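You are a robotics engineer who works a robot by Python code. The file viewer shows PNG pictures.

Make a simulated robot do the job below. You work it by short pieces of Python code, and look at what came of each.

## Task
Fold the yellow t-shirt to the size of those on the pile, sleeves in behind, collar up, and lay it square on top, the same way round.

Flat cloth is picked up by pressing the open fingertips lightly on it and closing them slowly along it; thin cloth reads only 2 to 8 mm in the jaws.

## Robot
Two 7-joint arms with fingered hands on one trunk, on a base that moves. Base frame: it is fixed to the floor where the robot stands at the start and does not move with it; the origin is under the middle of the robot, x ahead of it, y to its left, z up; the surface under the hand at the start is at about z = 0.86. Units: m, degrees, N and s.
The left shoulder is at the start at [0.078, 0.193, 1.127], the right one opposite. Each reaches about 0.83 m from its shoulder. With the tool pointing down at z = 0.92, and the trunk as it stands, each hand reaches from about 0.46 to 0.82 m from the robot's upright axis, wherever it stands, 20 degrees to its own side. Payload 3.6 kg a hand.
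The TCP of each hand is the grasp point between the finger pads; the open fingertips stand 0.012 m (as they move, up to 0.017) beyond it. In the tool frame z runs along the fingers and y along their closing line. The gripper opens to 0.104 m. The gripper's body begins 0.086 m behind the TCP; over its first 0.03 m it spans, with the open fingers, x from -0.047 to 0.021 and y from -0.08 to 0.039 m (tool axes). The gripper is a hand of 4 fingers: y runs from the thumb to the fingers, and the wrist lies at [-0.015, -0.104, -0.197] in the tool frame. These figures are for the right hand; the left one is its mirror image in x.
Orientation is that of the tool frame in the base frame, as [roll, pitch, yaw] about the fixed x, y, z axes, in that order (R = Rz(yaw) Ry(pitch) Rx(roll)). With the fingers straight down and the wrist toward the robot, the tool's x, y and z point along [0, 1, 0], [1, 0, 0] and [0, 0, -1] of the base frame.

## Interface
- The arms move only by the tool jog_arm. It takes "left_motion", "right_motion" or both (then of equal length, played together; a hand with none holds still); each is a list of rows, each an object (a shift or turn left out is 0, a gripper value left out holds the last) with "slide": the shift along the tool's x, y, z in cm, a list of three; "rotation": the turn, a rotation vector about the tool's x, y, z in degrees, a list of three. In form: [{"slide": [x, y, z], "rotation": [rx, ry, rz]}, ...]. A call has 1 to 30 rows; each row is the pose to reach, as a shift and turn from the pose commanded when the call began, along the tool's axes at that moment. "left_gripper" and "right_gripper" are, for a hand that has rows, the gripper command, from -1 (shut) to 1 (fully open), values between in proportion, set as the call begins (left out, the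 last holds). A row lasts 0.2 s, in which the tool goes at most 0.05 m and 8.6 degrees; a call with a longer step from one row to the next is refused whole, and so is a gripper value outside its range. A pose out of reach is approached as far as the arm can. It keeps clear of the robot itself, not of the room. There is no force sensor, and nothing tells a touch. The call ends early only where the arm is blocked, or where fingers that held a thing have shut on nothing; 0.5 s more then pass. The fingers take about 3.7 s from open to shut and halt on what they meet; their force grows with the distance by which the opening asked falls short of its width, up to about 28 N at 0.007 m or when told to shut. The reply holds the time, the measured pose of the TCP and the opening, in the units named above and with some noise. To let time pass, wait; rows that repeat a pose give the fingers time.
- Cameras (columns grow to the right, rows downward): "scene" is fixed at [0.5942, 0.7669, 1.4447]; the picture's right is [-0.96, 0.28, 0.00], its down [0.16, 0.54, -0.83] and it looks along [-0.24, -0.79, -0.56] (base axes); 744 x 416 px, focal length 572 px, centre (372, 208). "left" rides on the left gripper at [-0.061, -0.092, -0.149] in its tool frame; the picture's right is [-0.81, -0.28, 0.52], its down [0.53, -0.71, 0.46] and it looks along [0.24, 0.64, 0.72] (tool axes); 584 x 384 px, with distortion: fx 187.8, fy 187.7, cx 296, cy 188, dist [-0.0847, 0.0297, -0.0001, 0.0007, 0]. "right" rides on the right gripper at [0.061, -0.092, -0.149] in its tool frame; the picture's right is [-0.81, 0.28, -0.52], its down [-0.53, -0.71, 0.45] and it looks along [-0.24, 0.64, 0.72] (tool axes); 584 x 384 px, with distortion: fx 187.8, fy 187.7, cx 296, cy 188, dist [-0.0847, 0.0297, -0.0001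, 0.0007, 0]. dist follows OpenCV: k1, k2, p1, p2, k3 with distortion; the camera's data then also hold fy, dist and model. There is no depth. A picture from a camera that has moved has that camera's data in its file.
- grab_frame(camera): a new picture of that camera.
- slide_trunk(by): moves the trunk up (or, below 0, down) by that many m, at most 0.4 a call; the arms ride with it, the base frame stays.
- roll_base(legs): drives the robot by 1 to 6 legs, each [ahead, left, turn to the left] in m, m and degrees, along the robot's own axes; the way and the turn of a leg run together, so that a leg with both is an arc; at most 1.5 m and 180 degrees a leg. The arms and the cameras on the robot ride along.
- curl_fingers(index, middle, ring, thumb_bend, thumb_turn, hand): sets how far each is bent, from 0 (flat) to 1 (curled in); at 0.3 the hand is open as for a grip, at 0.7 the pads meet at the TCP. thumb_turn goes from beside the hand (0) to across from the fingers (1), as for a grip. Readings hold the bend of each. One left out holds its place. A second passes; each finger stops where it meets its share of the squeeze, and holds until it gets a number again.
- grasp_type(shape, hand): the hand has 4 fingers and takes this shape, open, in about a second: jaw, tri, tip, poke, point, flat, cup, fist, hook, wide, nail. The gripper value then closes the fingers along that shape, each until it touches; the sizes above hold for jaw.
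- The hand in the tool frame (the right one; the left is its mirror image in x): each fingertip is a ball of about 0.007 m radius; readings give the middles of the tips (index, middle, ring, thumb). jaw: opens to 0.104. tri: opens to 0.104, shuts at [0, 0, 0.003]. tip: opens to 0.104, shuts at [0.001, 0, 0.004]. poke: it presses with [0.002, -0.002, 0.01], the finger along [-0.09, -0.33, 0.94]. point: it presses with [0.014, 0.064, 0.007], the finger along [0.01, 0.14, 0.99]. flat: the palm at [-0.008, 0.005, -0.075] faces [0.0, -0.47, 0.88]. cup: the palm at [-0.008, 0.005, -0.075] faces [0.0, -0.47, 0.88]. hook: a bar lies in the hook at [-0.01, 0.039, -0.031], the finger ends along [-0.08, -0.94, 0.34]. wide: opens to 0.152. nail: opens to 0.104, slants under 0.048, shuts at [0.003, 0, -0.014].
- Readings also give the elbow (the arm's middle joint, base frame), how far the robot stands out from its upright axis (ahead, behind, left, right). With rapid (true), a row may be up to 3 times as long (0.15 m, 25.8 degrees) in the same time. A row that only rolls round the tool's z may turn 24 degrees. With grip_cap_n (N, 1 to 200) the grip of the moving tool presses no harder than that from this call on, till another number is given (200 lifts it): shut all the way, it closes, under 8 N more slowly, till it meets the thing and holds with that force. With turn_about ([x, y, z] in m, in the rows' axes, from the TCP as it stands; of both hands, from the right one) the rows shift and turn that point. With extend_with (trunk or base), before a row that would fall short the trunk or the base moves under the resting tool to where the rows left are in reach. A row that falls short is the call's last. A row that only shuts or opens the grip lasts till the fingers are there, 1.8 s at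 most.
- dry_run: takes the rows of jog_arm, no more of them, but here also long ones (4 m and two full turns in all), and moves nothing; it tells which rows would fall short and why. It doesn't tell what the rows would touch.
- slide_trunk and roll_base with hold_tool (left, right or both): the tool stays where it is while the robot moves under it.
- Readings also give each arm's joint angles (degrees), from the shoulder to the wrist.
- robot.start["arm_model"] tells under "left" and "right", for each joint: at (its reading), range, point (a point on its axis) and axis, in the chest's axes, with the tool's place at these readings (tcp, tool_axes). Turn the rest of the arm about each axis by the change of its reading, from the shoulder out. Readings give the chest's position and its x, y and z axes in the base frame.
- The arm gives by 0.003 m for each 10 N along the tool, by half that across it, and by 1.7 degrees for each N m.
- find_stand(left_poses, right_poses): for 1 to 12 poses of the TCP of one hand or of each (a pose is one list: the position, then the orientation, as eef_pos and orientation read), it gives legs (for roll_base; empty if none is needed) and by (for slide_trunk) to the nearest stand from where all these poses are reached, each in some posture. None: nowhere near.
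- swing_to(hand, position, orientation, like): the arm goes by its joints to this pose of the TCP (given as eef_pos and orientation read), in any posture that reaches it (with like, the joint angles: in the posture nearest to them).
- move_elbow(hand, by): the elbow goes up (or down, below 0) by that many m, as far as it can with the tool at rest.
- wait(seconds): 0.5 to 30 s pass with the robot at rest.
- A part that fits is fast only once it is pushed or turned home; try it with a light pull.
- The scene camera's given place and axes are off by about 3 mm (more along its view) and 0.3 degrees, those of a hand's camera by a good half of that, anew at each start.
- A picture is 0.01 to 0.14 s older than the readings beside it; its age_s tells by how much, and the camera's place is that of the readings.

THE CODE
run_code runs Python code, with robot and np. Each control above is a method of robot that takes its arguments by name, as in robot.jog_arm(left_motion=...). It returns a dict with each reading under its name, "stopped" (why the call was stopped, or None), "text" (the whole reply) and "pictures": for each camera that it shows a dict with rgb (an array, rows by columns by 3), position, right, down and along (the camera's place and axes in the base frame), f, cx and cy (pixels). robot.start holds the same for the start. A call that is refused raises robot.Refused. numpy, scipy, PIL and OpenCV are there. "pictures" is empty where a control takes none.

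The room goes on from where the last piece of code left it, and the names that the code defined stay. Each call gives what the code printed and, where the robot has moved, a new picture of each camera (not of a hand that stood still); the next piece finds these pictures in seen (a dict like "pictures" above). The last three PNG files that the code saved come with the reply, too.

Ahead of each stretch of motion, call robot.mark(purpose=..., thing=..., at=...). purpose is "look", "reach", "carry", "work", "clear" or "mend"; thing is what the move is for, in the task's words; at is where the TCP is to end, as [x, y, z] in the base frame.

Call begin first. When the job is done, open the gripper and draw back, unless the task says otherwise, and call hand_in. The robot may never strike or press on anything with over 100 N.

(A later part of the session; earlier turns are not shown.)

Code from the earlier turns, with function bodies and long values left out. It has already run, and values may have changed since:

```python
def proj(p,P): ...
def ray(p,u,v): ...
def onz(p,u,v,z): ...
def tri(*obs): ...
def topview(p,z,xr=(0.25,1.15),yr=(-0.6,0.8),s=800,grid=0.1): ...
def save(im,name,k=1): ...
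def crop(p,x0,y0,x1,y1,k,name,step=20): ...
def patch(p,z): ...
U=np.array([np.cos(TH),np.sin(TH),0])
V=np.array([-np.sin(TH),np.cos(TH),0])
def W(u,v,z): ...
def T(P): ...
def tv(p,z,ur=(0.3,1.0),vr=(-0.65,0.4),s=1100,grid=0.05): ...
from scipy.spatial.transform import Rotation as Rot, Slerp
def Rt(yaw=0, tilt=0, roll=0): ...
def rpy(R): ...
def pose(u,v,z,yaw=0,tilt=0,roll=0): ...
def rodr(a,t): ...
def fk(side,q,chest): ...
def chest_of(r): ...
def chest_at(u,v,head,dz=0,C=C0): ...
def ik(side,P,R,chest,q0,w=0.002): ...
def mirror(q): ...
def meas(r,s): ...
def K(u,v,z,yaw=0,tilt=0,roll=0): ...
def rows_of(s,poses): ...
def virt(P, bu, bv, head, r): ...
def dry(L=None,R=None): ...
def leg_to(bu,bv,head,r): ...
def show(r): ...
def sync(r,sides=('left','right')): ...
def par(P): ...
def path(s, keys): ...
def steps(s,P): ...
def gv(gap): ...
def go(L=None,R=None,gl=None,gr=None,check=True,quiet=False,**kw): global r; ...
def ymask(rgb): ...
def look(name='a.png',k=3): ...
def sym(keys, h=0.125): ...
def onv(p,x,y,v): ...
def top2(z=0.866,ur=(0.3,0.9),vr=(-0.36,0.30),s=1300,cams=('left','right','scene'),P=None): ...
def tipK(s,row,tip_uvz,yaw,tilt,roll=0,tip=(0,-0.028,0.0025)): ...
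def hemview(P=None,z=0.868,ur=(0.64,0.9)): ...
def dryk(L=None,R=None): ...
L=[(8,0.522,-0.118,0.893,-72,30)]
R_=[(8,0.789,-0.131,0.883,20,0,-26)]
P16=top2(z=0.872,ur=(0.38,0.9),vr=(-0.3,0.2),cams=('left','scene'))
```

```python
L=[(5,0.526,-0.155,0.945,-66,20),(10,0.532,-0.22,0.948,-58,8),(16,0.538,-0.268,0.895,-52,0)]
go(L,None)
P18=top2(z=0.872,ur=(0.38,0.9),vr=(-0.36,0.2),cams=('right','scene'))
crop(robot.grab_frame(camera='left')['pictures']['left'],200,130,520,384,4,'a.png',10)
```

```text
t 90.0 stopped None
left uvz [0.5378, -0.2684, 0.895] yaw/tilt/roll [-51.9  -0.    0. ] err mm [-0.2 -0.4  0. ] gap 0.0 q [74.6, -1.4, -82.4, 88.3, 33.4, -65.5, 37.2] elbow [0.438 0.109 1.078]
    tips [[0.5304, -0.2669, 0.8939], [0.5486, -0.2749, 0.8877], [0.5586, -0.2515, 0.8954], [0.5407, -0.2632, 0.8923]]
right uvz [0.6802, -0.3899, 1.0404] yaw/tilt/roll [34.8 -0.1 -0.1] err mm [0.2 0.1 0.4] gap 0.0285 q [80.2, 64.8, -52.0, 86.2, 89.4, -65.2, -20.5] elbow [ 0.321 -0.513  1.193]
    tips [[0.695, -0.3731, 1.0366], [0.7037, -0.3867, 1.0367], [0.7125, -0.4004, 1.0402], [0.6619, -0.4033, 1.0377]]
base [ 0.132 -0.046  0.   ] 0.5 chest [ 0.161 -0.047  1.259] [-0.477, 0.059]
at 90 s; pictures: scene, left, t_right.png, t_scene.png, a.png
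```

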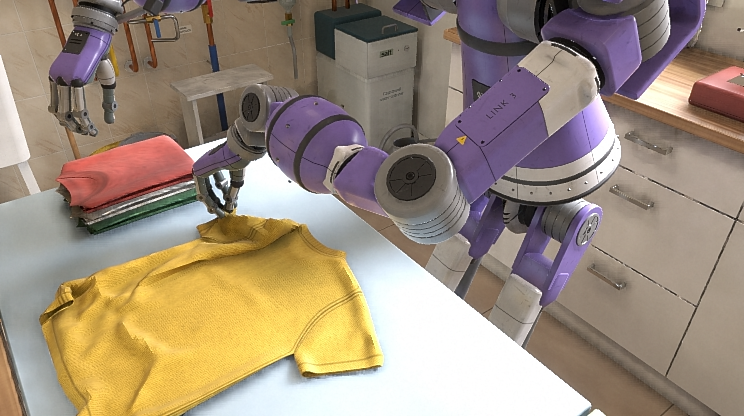

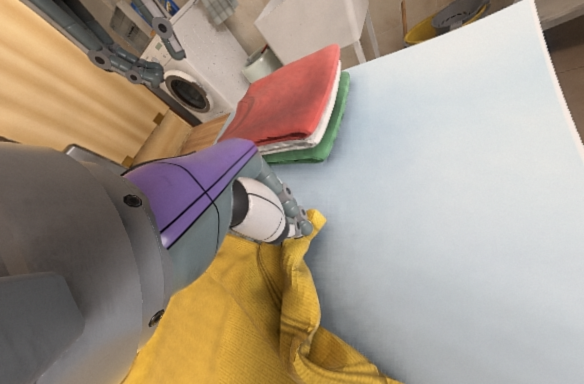

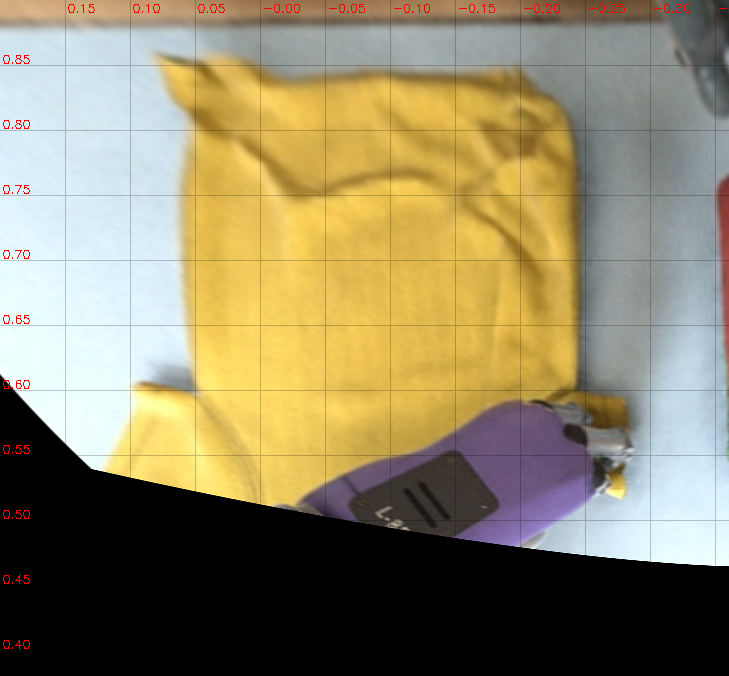

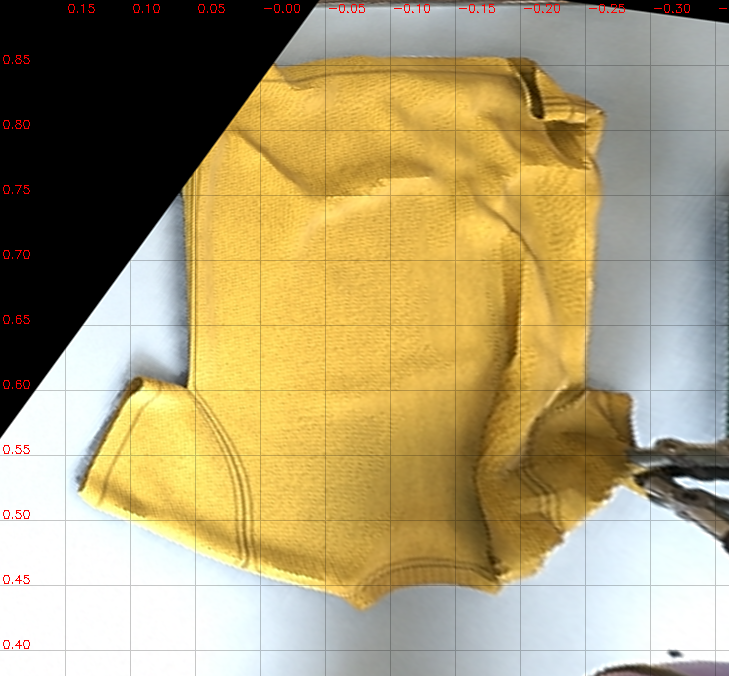

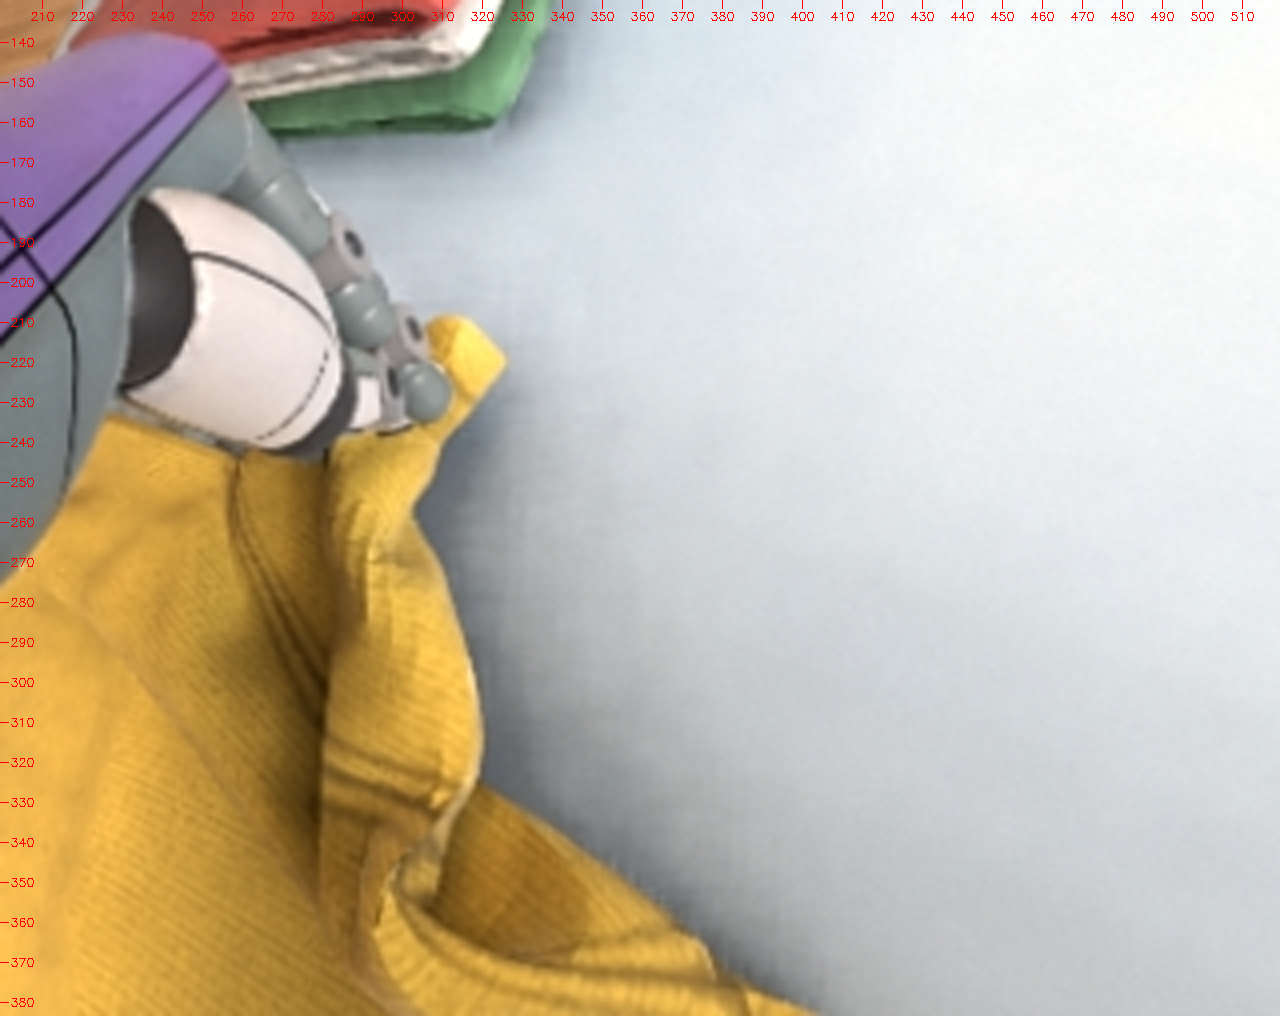

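```python
L=[(5,0.545,-0.305,0.912,-52,0),(10,0.55,-0.332,0.942,-52,0)]
go(L,None)
P19=top2(z=0.868,ur=(0.38,0.9),vr=(-0.40,0.2),cams=('right','scene'))
crop(robot.grab_frame(camera='left')['pictures']['left'],200,130,520,384,4,'a.png',10)
```

```text
t 92.3 stopped None
left uvz [0.5497, -0.3324, 0.9423] yaw/tilt/roll [-51.9   0.1   0. ] err mm [-0.3 -0.4  0.3] gap 0.0 q [85.9, -13.2, -85.6, 74.9, 42.7, -63.3, 39.7] elbow [0.454 0.045 1.136]
    tips [[0.5423, -0.331, 0.9412], [0.5605, -0.339, 0.935], [0.5705, -0.3156, 0.9427], [0.5526, -0.3272, 0.9396]]
right uvz [0.6802, -0.39, 1.0404] yaw/tilt/roll [34.8 -0.1 -0.1] err mm [ 0.2 -0.   0.4] gap 0.0285 q [80.3, 64.9, -52.0, 86.2, 89.4, -65.3, -20.4] elbow [ 0.321 -0.513  1.193]
    tips [[0.6951, -0.3732, 1.0366], [0.7038, -0.3868, 1.0367], [0.7126, -0.4005, 1.0402], [0.662, -0.4034, 1.0377]]
base [ 0.132 -0.046  0.   ] 0.5 chest [ 0.161 -0.047  1.258] [-0.477, 0.059]
at 92 s; pictures: scene, left, t_right.png, t_scene.png, a.png
```

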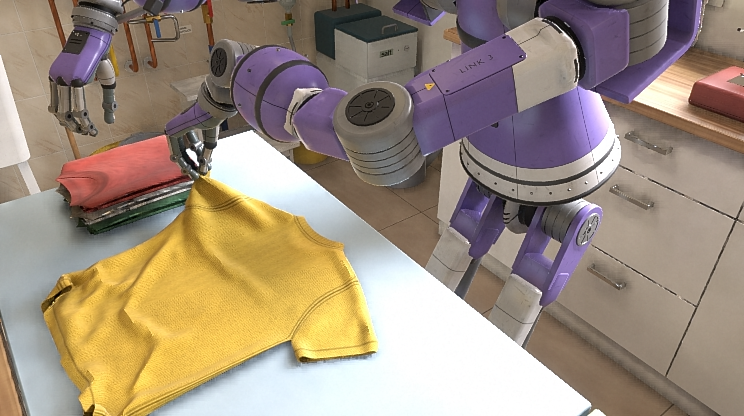

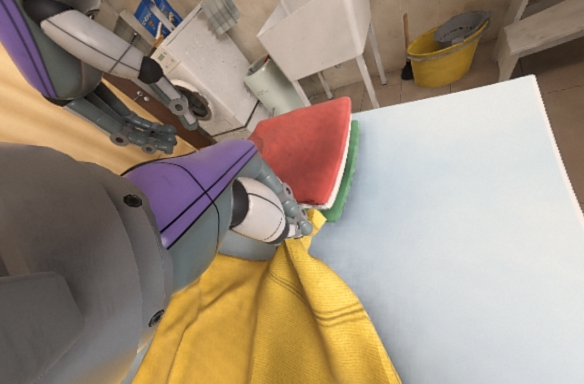

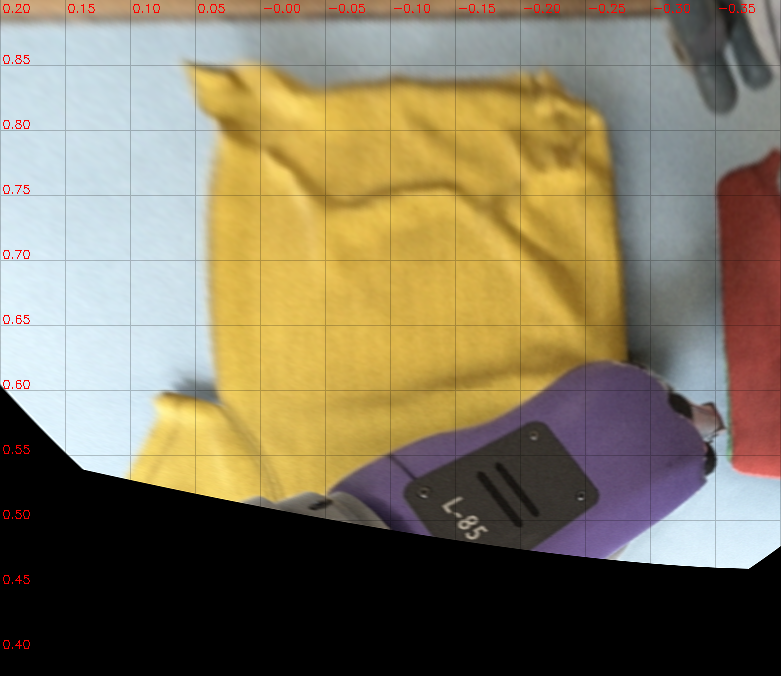

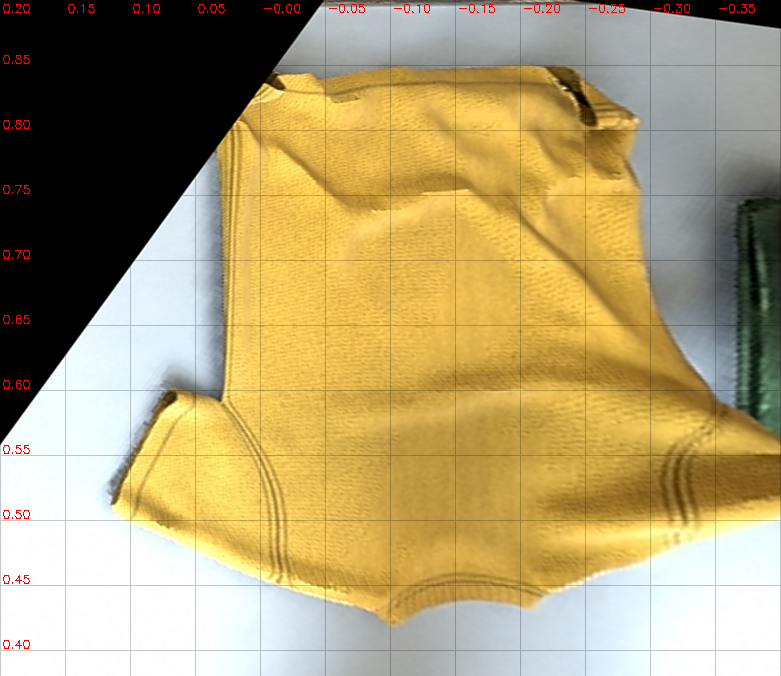

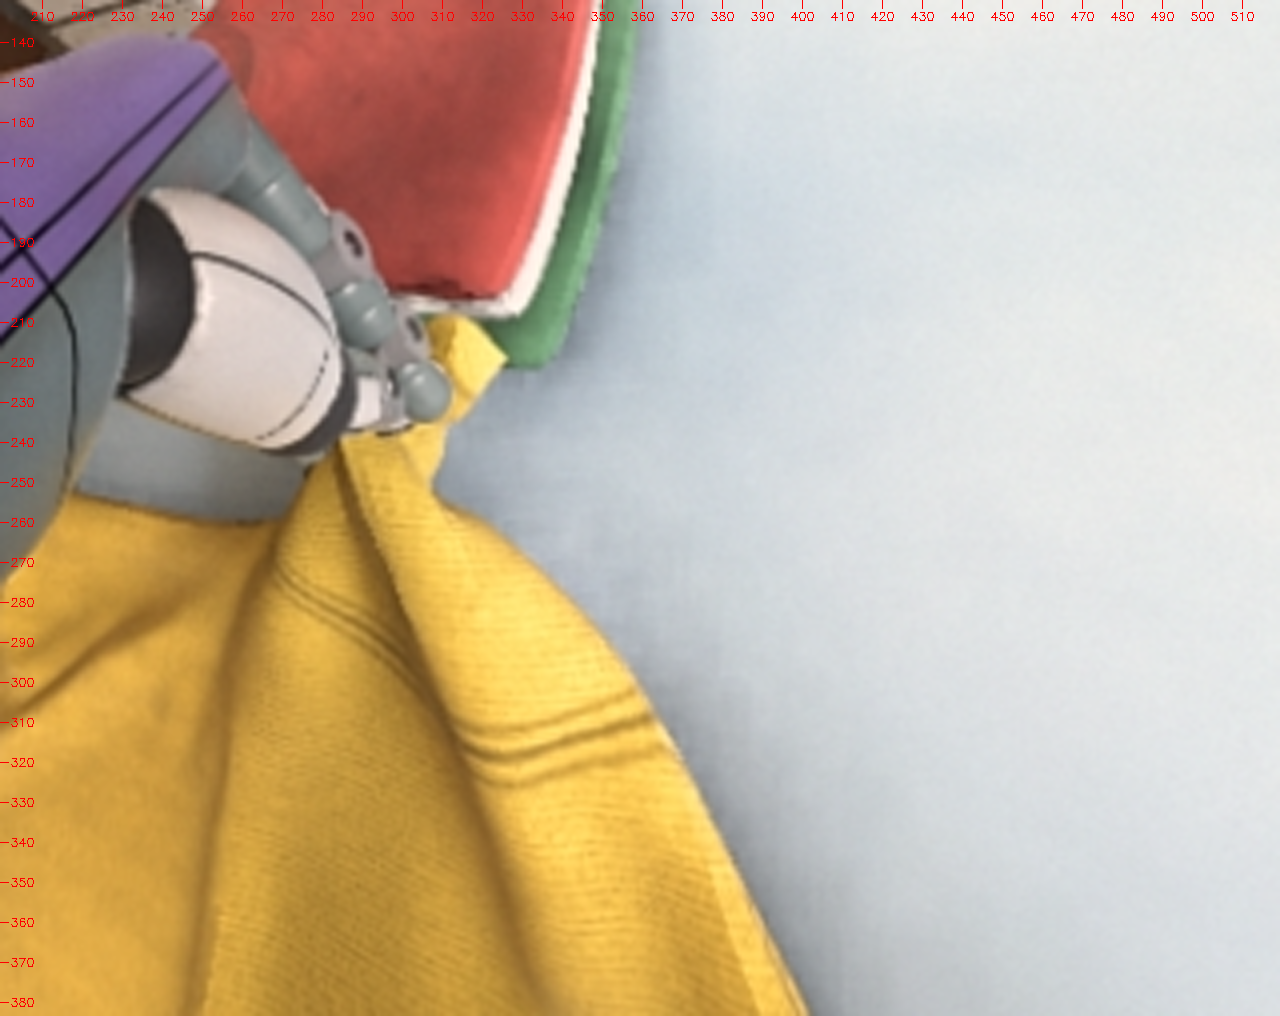

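```python
robot.mark(purpose="reach",thing="right side of the yellow t-shirt near the hem",at=[float(x) for x in W(0.78,-0.258,0.873)])
L=[(7,0.54,-0.285,0.955,-56,2),(12,0.537,-0.27,0.96,-58,3)]
R_=[(6,0.745,-0.33,0.99,30,0),(12,0.78,-0.262,0.915,25,0)]
go(L,R_,gr=0.026)
P20={c:robot.grab_frame(camera=c)['pictures'][c] for c in ('scene','left','right')}
save(np.hstack([tv(P20[c],0.872,ur=(0.40,0.88),vr=(-0.33,-0.08),s=2000,grid=0.02) for c in ('left','right','scene')]),'a.png')
```

```text
t 95.2 stopped None
left uvz [0.5373, -0.2705, 0.9602] yaw/tilt/roll [-57.7   2.9   0.1] err mm [ 0.3 -0.5  0.2] gap 0.0 q [87.7, 1.3, -86.3, 94.8, 44.5, -62.3, 39.4] elbow [0.472 0.122 1.139]
    tips [[0.5302, -0.2683, 0.9588], [0.5476, -0.2783, 0.9535], [0.5598, -0.2558, 0.9606], [0.5408, -0.2657, 0.9574]]
right uvz [0.7799, -0.2621, 0.9145] yaw/tilt/roll [25.  -0.2  0.2] err mm [-0.1 -0.1 -0.5] gap 0.0273 q [78.8, 36.3, -59.8, 65.0, 65.9, -52.3, -3.5] elbow [ 0.416 -0.405  1.129]
    tips [[0.7952, -0.2484, 0.9104], [0.8031, -0.2634, 0.9098], [0.8093, -0.2782, 0.9142], [0.7605, -0.2714, 0.9122]]
base [ 0.132 -0.046  0.   ] 0.5 chest [ 0.161 -0.047  1.259] [-0.477, 0.059]
at 95 s; pictures: scene, right, left, a.png
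```

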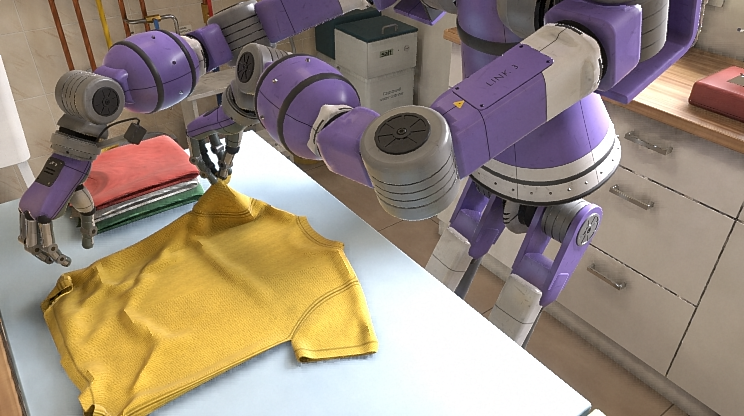

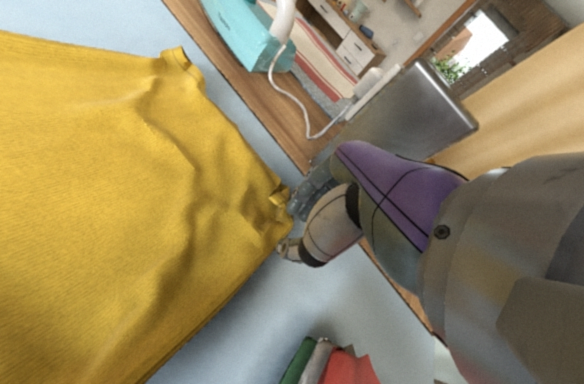

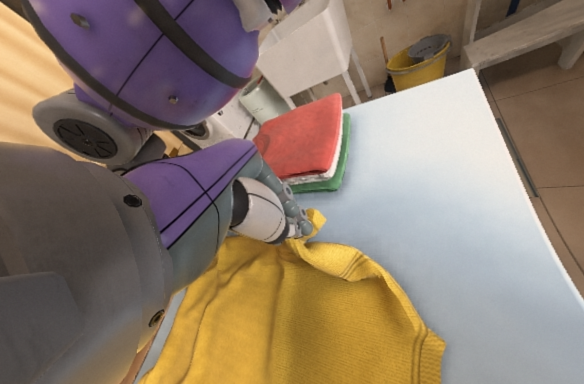

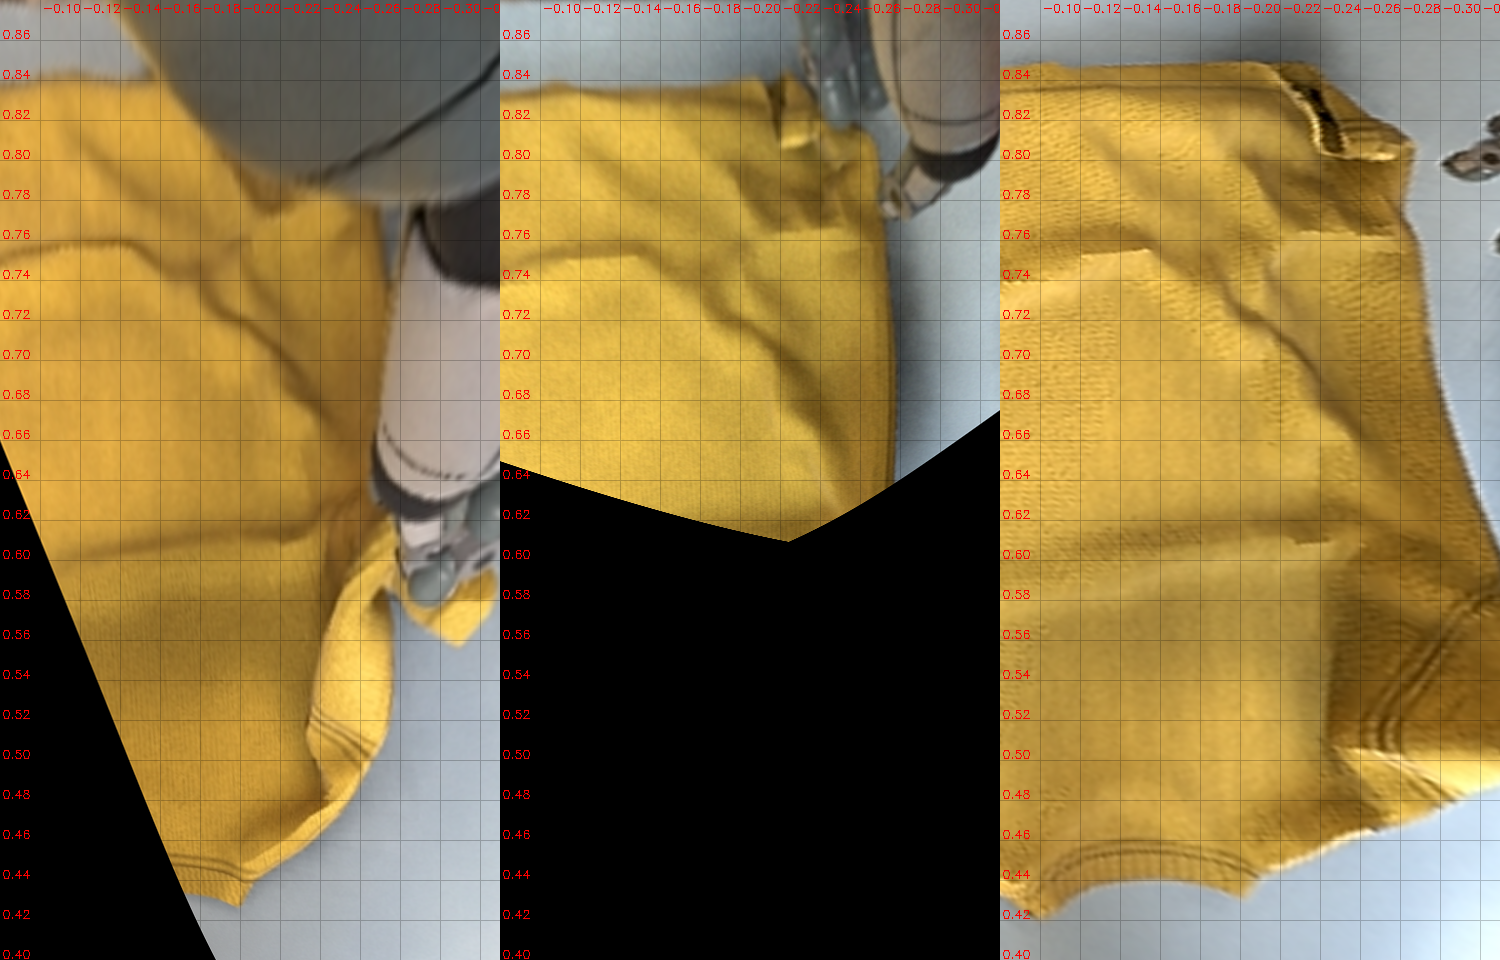

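```python
go(None,[(4,0.777,-0.257,0.888,23,-1),(8,0.777,-0.256,0.8715,22,-2)],quiet=True)
go(None,[(5,0.770,-0.258,0.8715,22,-2),(7,0.770,-0.258,0.8715,22,-2)],gr=0)
look('b.png')
robot.mark(purpose="work",thing="fold the right side and sleeve of the yellow t-shirt in",at=[float(x) for x in W(0.527,-0.14,0.89)])
L=[(4,0.535,-0.258,0.964,-60,5),(9,0.53,-0.222,0.966,-63,12),(15,0.526,-0.178,0.944,-68,24)]
R_=[(4,0.772,-0.254,0.897,22,0,-2),(9,0.776,-0.225,0.924,22,0,-10),(15,0.778,-0.183,0.918,22,0,-20)]
go(L,R_)
P21={c:robot.grab_frame(camera=c)['pictures'][c] for c in ('scene','left','right')}
save(np.hstack([tv(P21[c],0.872,ur=(0.40,0.88),vr=(-0.30,-0.05),s=2000,grid=0.02) for c in ('left','right','scene')]),'a.png')
```

```text
t 100.4 stopped None
left uvz [0.5371, -0.2704, 0.9603] yaw/tilt/roll [-57.7   2.9   0.1] err mm [ 0.1 -0.4  0.3] gap 0.0 q [87.7, 1.3, -86.3, 94.7, 44.5, -62.3, 39.4] elbow [0.472 0.122 1.139]
    tips [[0.53, -0.2683, 0.9589], [0.5475, -0.2783, 0.9536], [0.5596, -0.2557, 0.9607], [0.5406, -0.2656, 0.9575]]
right uvz [0.7704, -0.2571, 0.8742] yaw/tilt/roll [21.9 -2.   0.1] err mm [0.4 0.9 2.7] gap 0.0 q [76.5, 35.0, -62.9, 63.6, 62.3, -49.2, 2.1] elbow [ 0.414 -0.398  1.117]
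    tips [[0.7725, -0.2494, 0.8691], [0.7758, -0.2684, 0.8692], [0.7804, -0.2826, 0.8741], [0.7623, -0.2598, 0.8709]]
base [ 0.132 -0.046  0.   ] 0.5 chest [ 0.161 -0.047  1.259] [-0.477, 0.059]
t 103.8 stopped None
left uvz [0.5261, -0.178, 0.9446] yaw/tilt/roll [-68.2  24.1   0.1] err mm [ 0.1 -0.   0.6] gap 0.0 q [76.4, 29.8, -86.5, 114.8, 31.7, -32.7, 31.0] elbow [0.421 0.275 1.097]
    tips [[0.519, -0.1737, 0.9407], [0.535, -0.1903, 0.942], [0.5508, -0.1676, 0.9448], [0.531, -0.1762, 0.942]]
right uvz [0.7774, -0.1832, 0.9181] yaw/tilt/roll [ 21.9  -0.2 -20. ] err mm [-0.6 -0.2  0.1] gap 0.0 q [81.8, 27.3, -71.3, 76.8, 31.9, -63.3, 25.2] elbow [ 0.441 -0.359  1.125]
    tips [[0.7804, -0.1773, 0.9113], [0.7827, -0.1921, 0.9164], [0.7869, -0.2072, 0.9274], [0.7707, -0.1865, 0.9138]]
base [ 0.132 -0.046  0.   ] 0.5 chest [ 0.161 -0.047  1.258] [-0.477, 0.059]
at 104 s; pictures: scene, right, left, b.png, a.png
```

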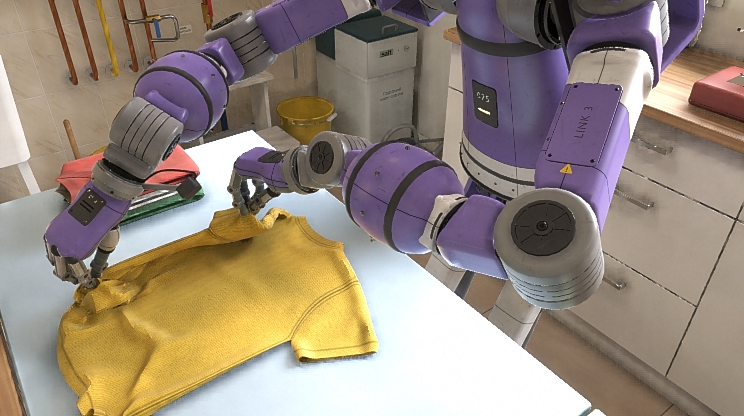

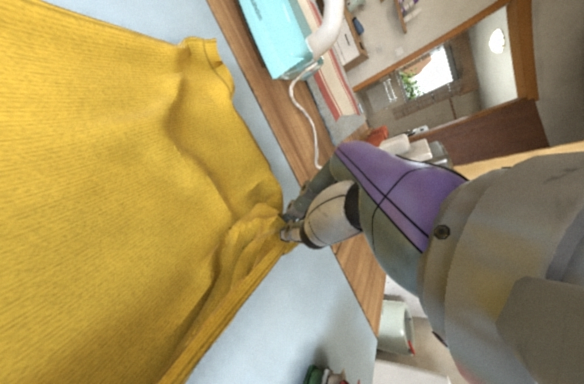

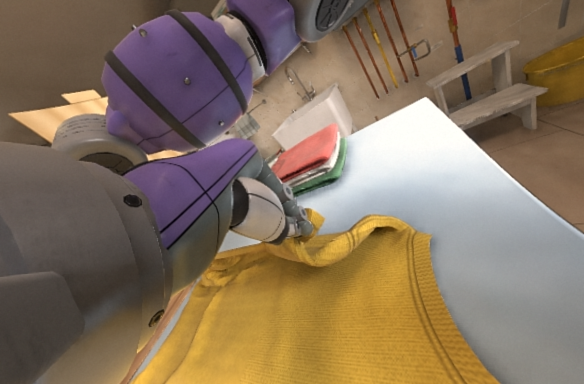

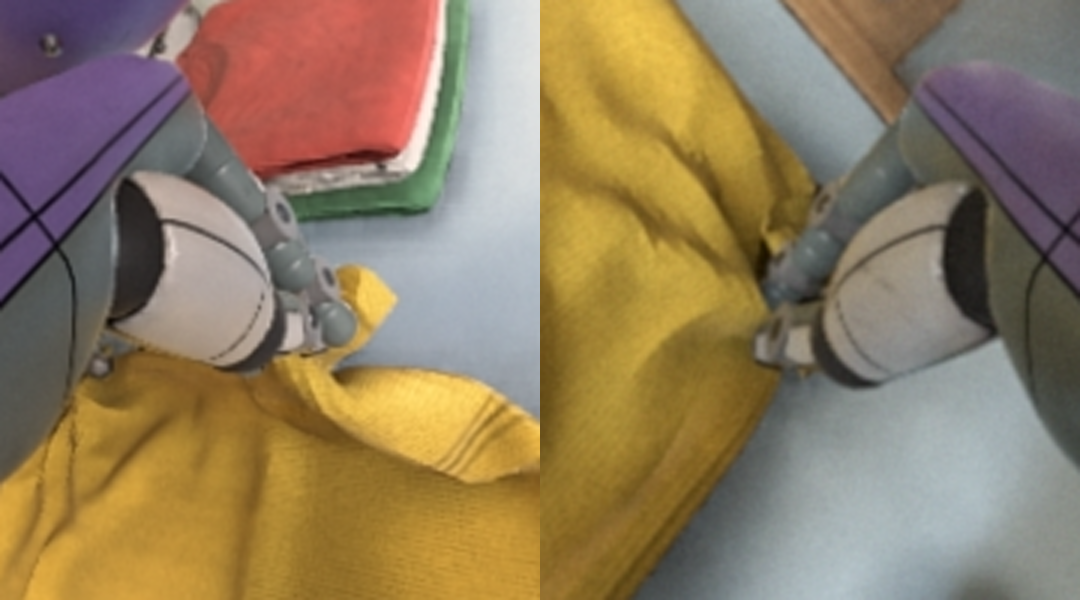

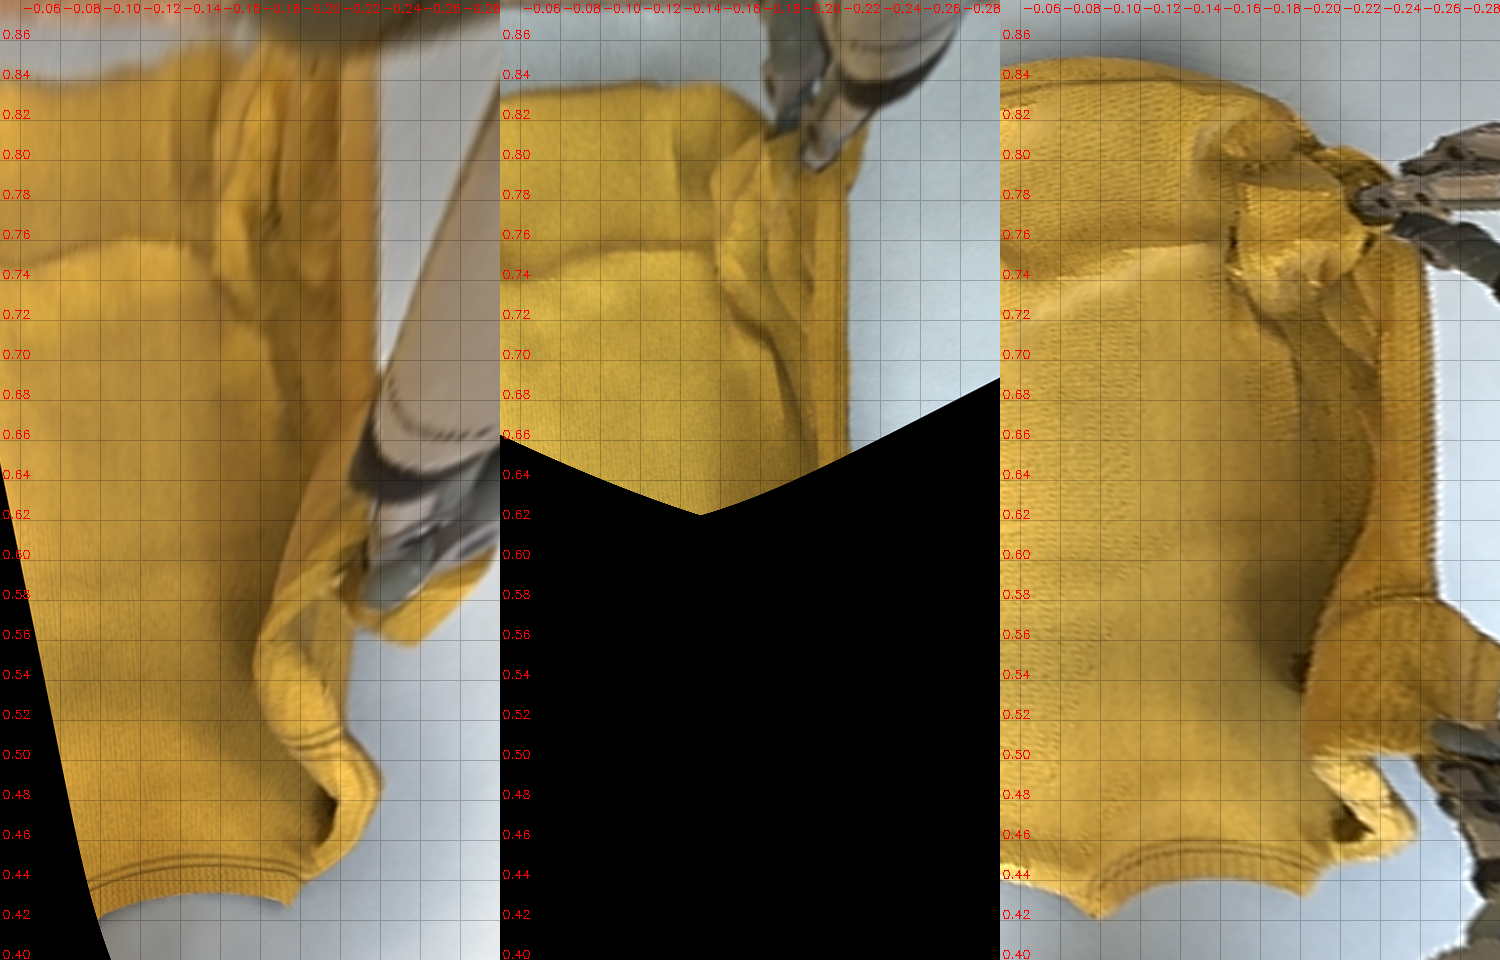

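```python
crop(P21['left'],160,170,460,340,4,'a.png',10); crop(P21['scene'],40,180,360,370,4,'b.png'); crop(P21['right'],100,140,400,384,4,'c.png',10)
```

```text
at 104 s; pictures: a.png, b.png, c.png
```

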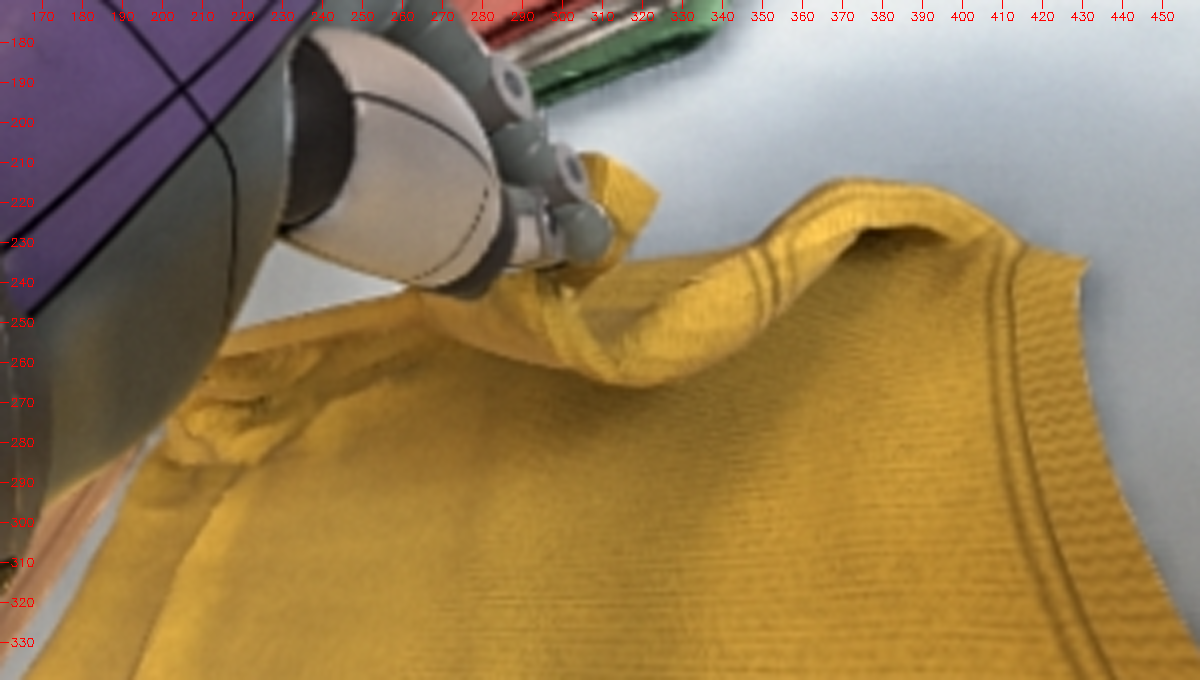

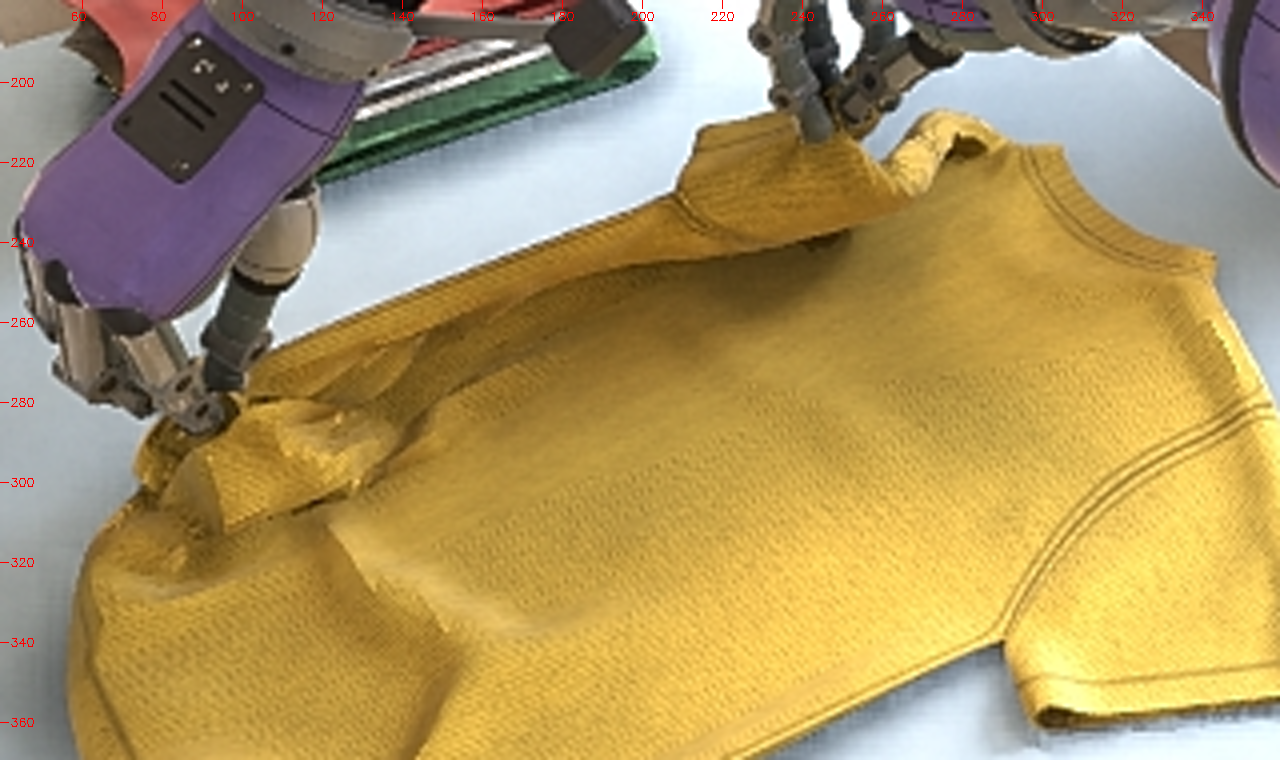

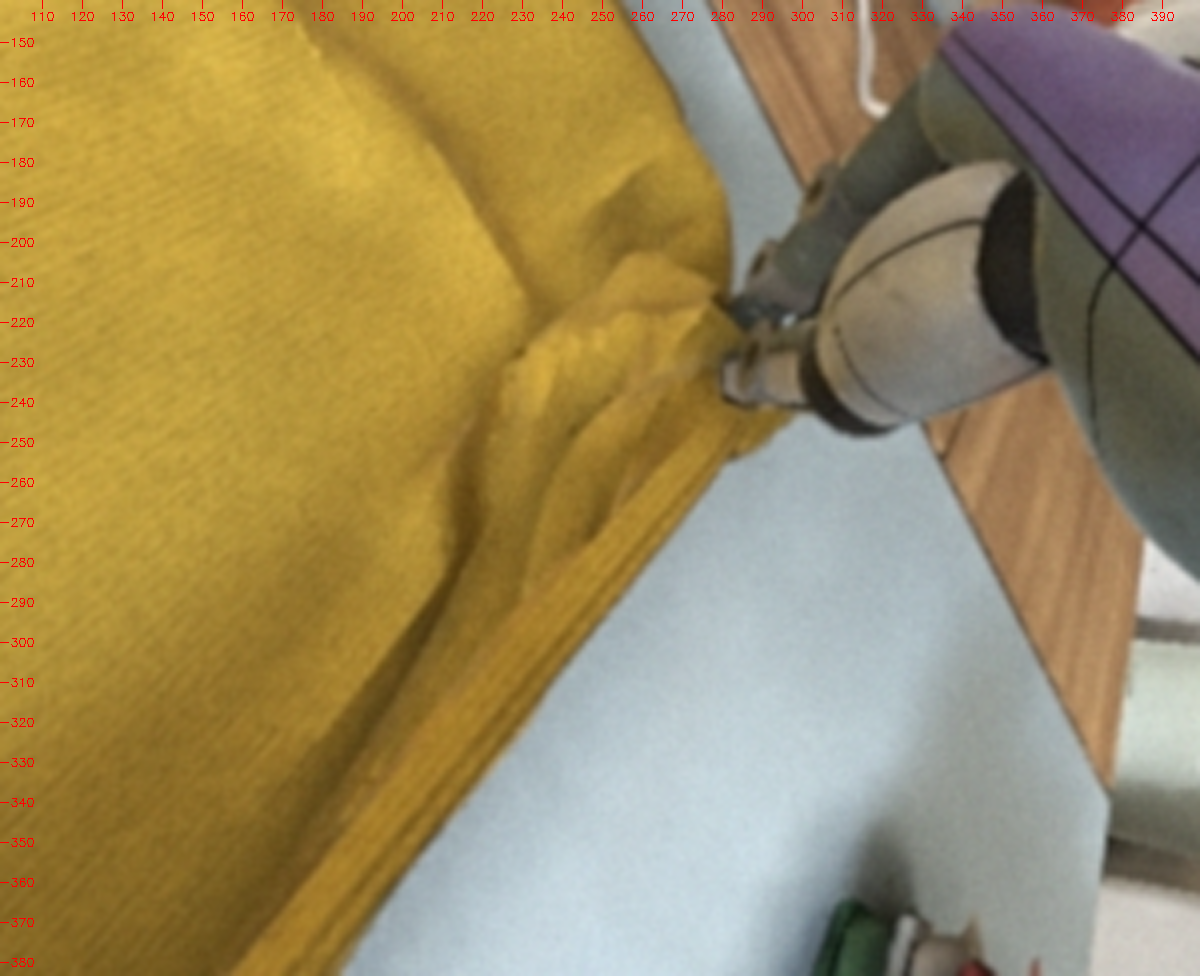

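```python
def KR(row,u,v,z,yaw,rho,about='u'):
    ax=U if about=='u' else V
    R=Rot.from_rotvec(np.radians(rho)*ax).as_matrix()@Rt(yaw)
    return (row,*par((W(u,v,z),R)))
L=[KR(5,0.527,-0.181,0.958,-45,-45),KR(12,0.528,-0.168,0.955,-30,-72)]
R_=[KR(5,0.778,-0.182,0.93,22,-38),KR(12,0.778,-0.162,0.922,20,-58)]
print(np.round(L,2),steps('left',path('left',L)),steps('right',path('right',R_)))
go(L,R_)
P22={c:robot.grab_frame(camera=c)['pictures'][c] for c in ('scene','left','right')}
crop(P22['scene'],40,180,360,370,4,'b.png')
```

```text
[[  5.     0.53  -0.18   0.96 -35.26  30.   -35.26]
 [ 12.     0.53  -0.17   0.96 -10.12  28.39 -69.43]] (np.float64(0.004), 9.4) (np.float64(0.005), 5.5)
Traceback (most recent call last):
  File "code44", line 9, in <module>
    go(L,R_)
    ~~^^^^^^
  File "code12", line 25, in go
    r=robot.jog_arm(**kw)
Refused: row 3 steps farther than a row can; nothing moved
at 104 s; pictures: scene
```

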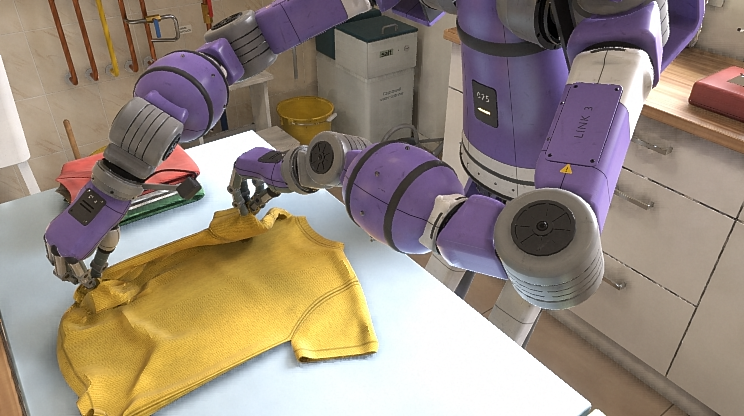

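```python
L=[KR(7,0.527,-0.181,0.958,-45,-45),KR(14,0.528,-0.168,0.955,-30,-72)]
R_=[KR(7,0.778,-0.182,0.93,22,-38),KR(14,0.778,-0.162,0.922,20,-58)]
print(steps('left',path('left',L)),steps('right',path('right',R_)))
go(L,R_)
P22={c:robot.grab_frame(camera=c)['pictures'][c] for c in ('scene','left','right')}
crop(P22['scene'],40,180,360,370,4,'b.png')
```

```text
(np.float64(0.003), 6.7) (np.float64(0.005), 3.9)
t 107.1 stopped None
left uvz [0.5283, -0.168, 0.9553] yaw/tilt/roll [-10.   28.4 -69.3] err mm [0.3 0.  0.3] gap 0.0 q [37.0, 29.3, -59.0, 105.2, 29.3, 3.1, 56.1] elbow [0.282 0.277 0.985]
    tips [[0.5198, -0.1682, 0.9558], [0.5409, -0.1769, 0.9555], [0.5414, -0.1603, 0.9332], [0.5316, -0.1678, 0.9497]]
right uvz [0.7783, -0.1621, 0.9224] yaw/tilt/roll [ 11.2 -16.8 -56.2] err mm [ 0.3 -0.1  0.4] gap 0.0 q [88.5, -1.3, -87.1, 43.5, 19.2, -83.1, 17.2] elbow [ 0.471 -0.204  1.142]
    tips [[0.7808, -0.1621, 0.9133], [0.784, -0.17, 0.9262], [0.7876, -0.1759, 0.9442], [0.7709, -0.1652, 0.9214]]
base [ 0.132 -0.046  0.   ] 0.5 chest [ 0.161 -0.047  1.258] [-0.477, 0.059]
at 107 s; pictures: scene, right, left, b.png
```

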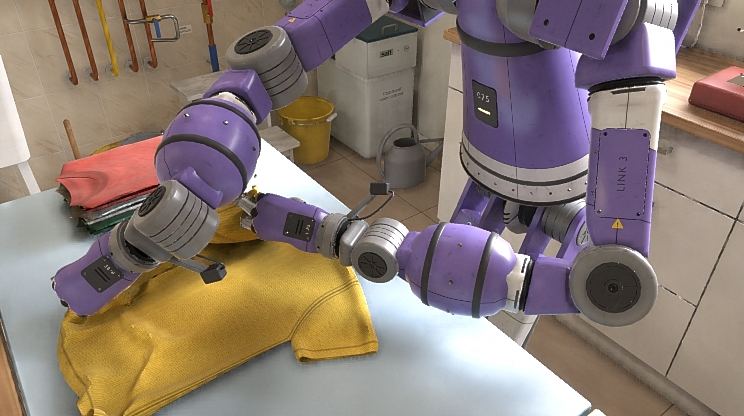

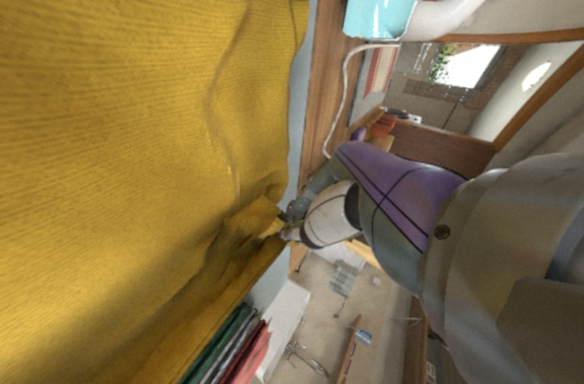

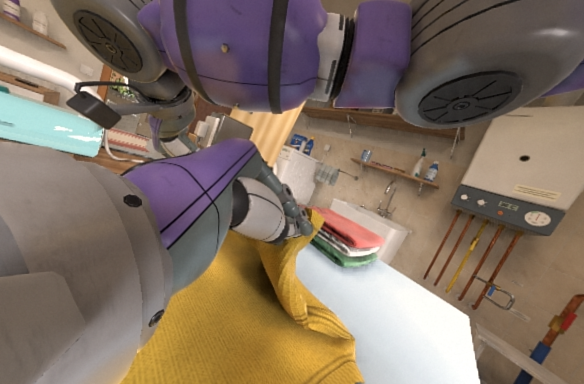

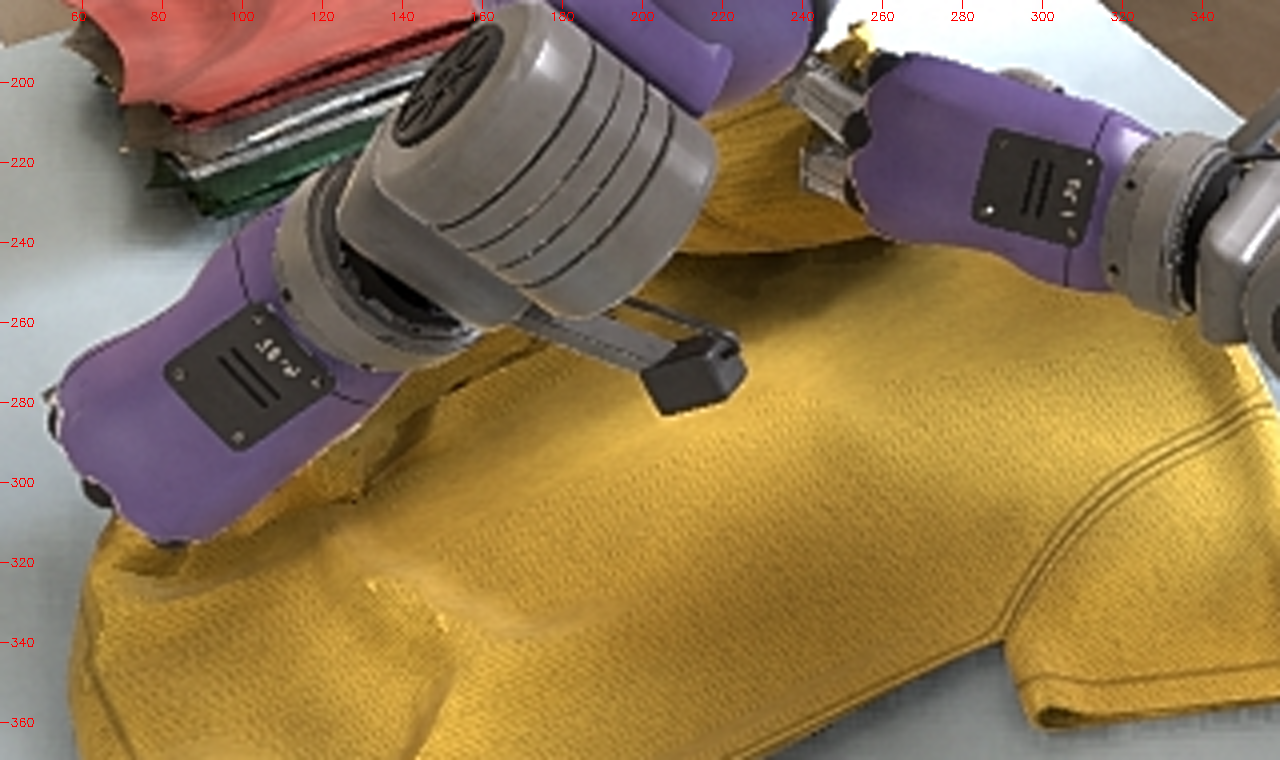

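```python
crop(P22['left'],200,170,420,384,5,'a.png',10); crop(P22['right'],100,140,400,384,4,'c.png',10)
save(np.hstack([tv(P22[c],0.872,ur=(0.40,0.88),vr=(-0.30,-0.05),s=2000,grid=0.02) for c in ('left','right')]),'b.png')
```

```text
at 107 s; pictures: a.png, c.png, b.png
```

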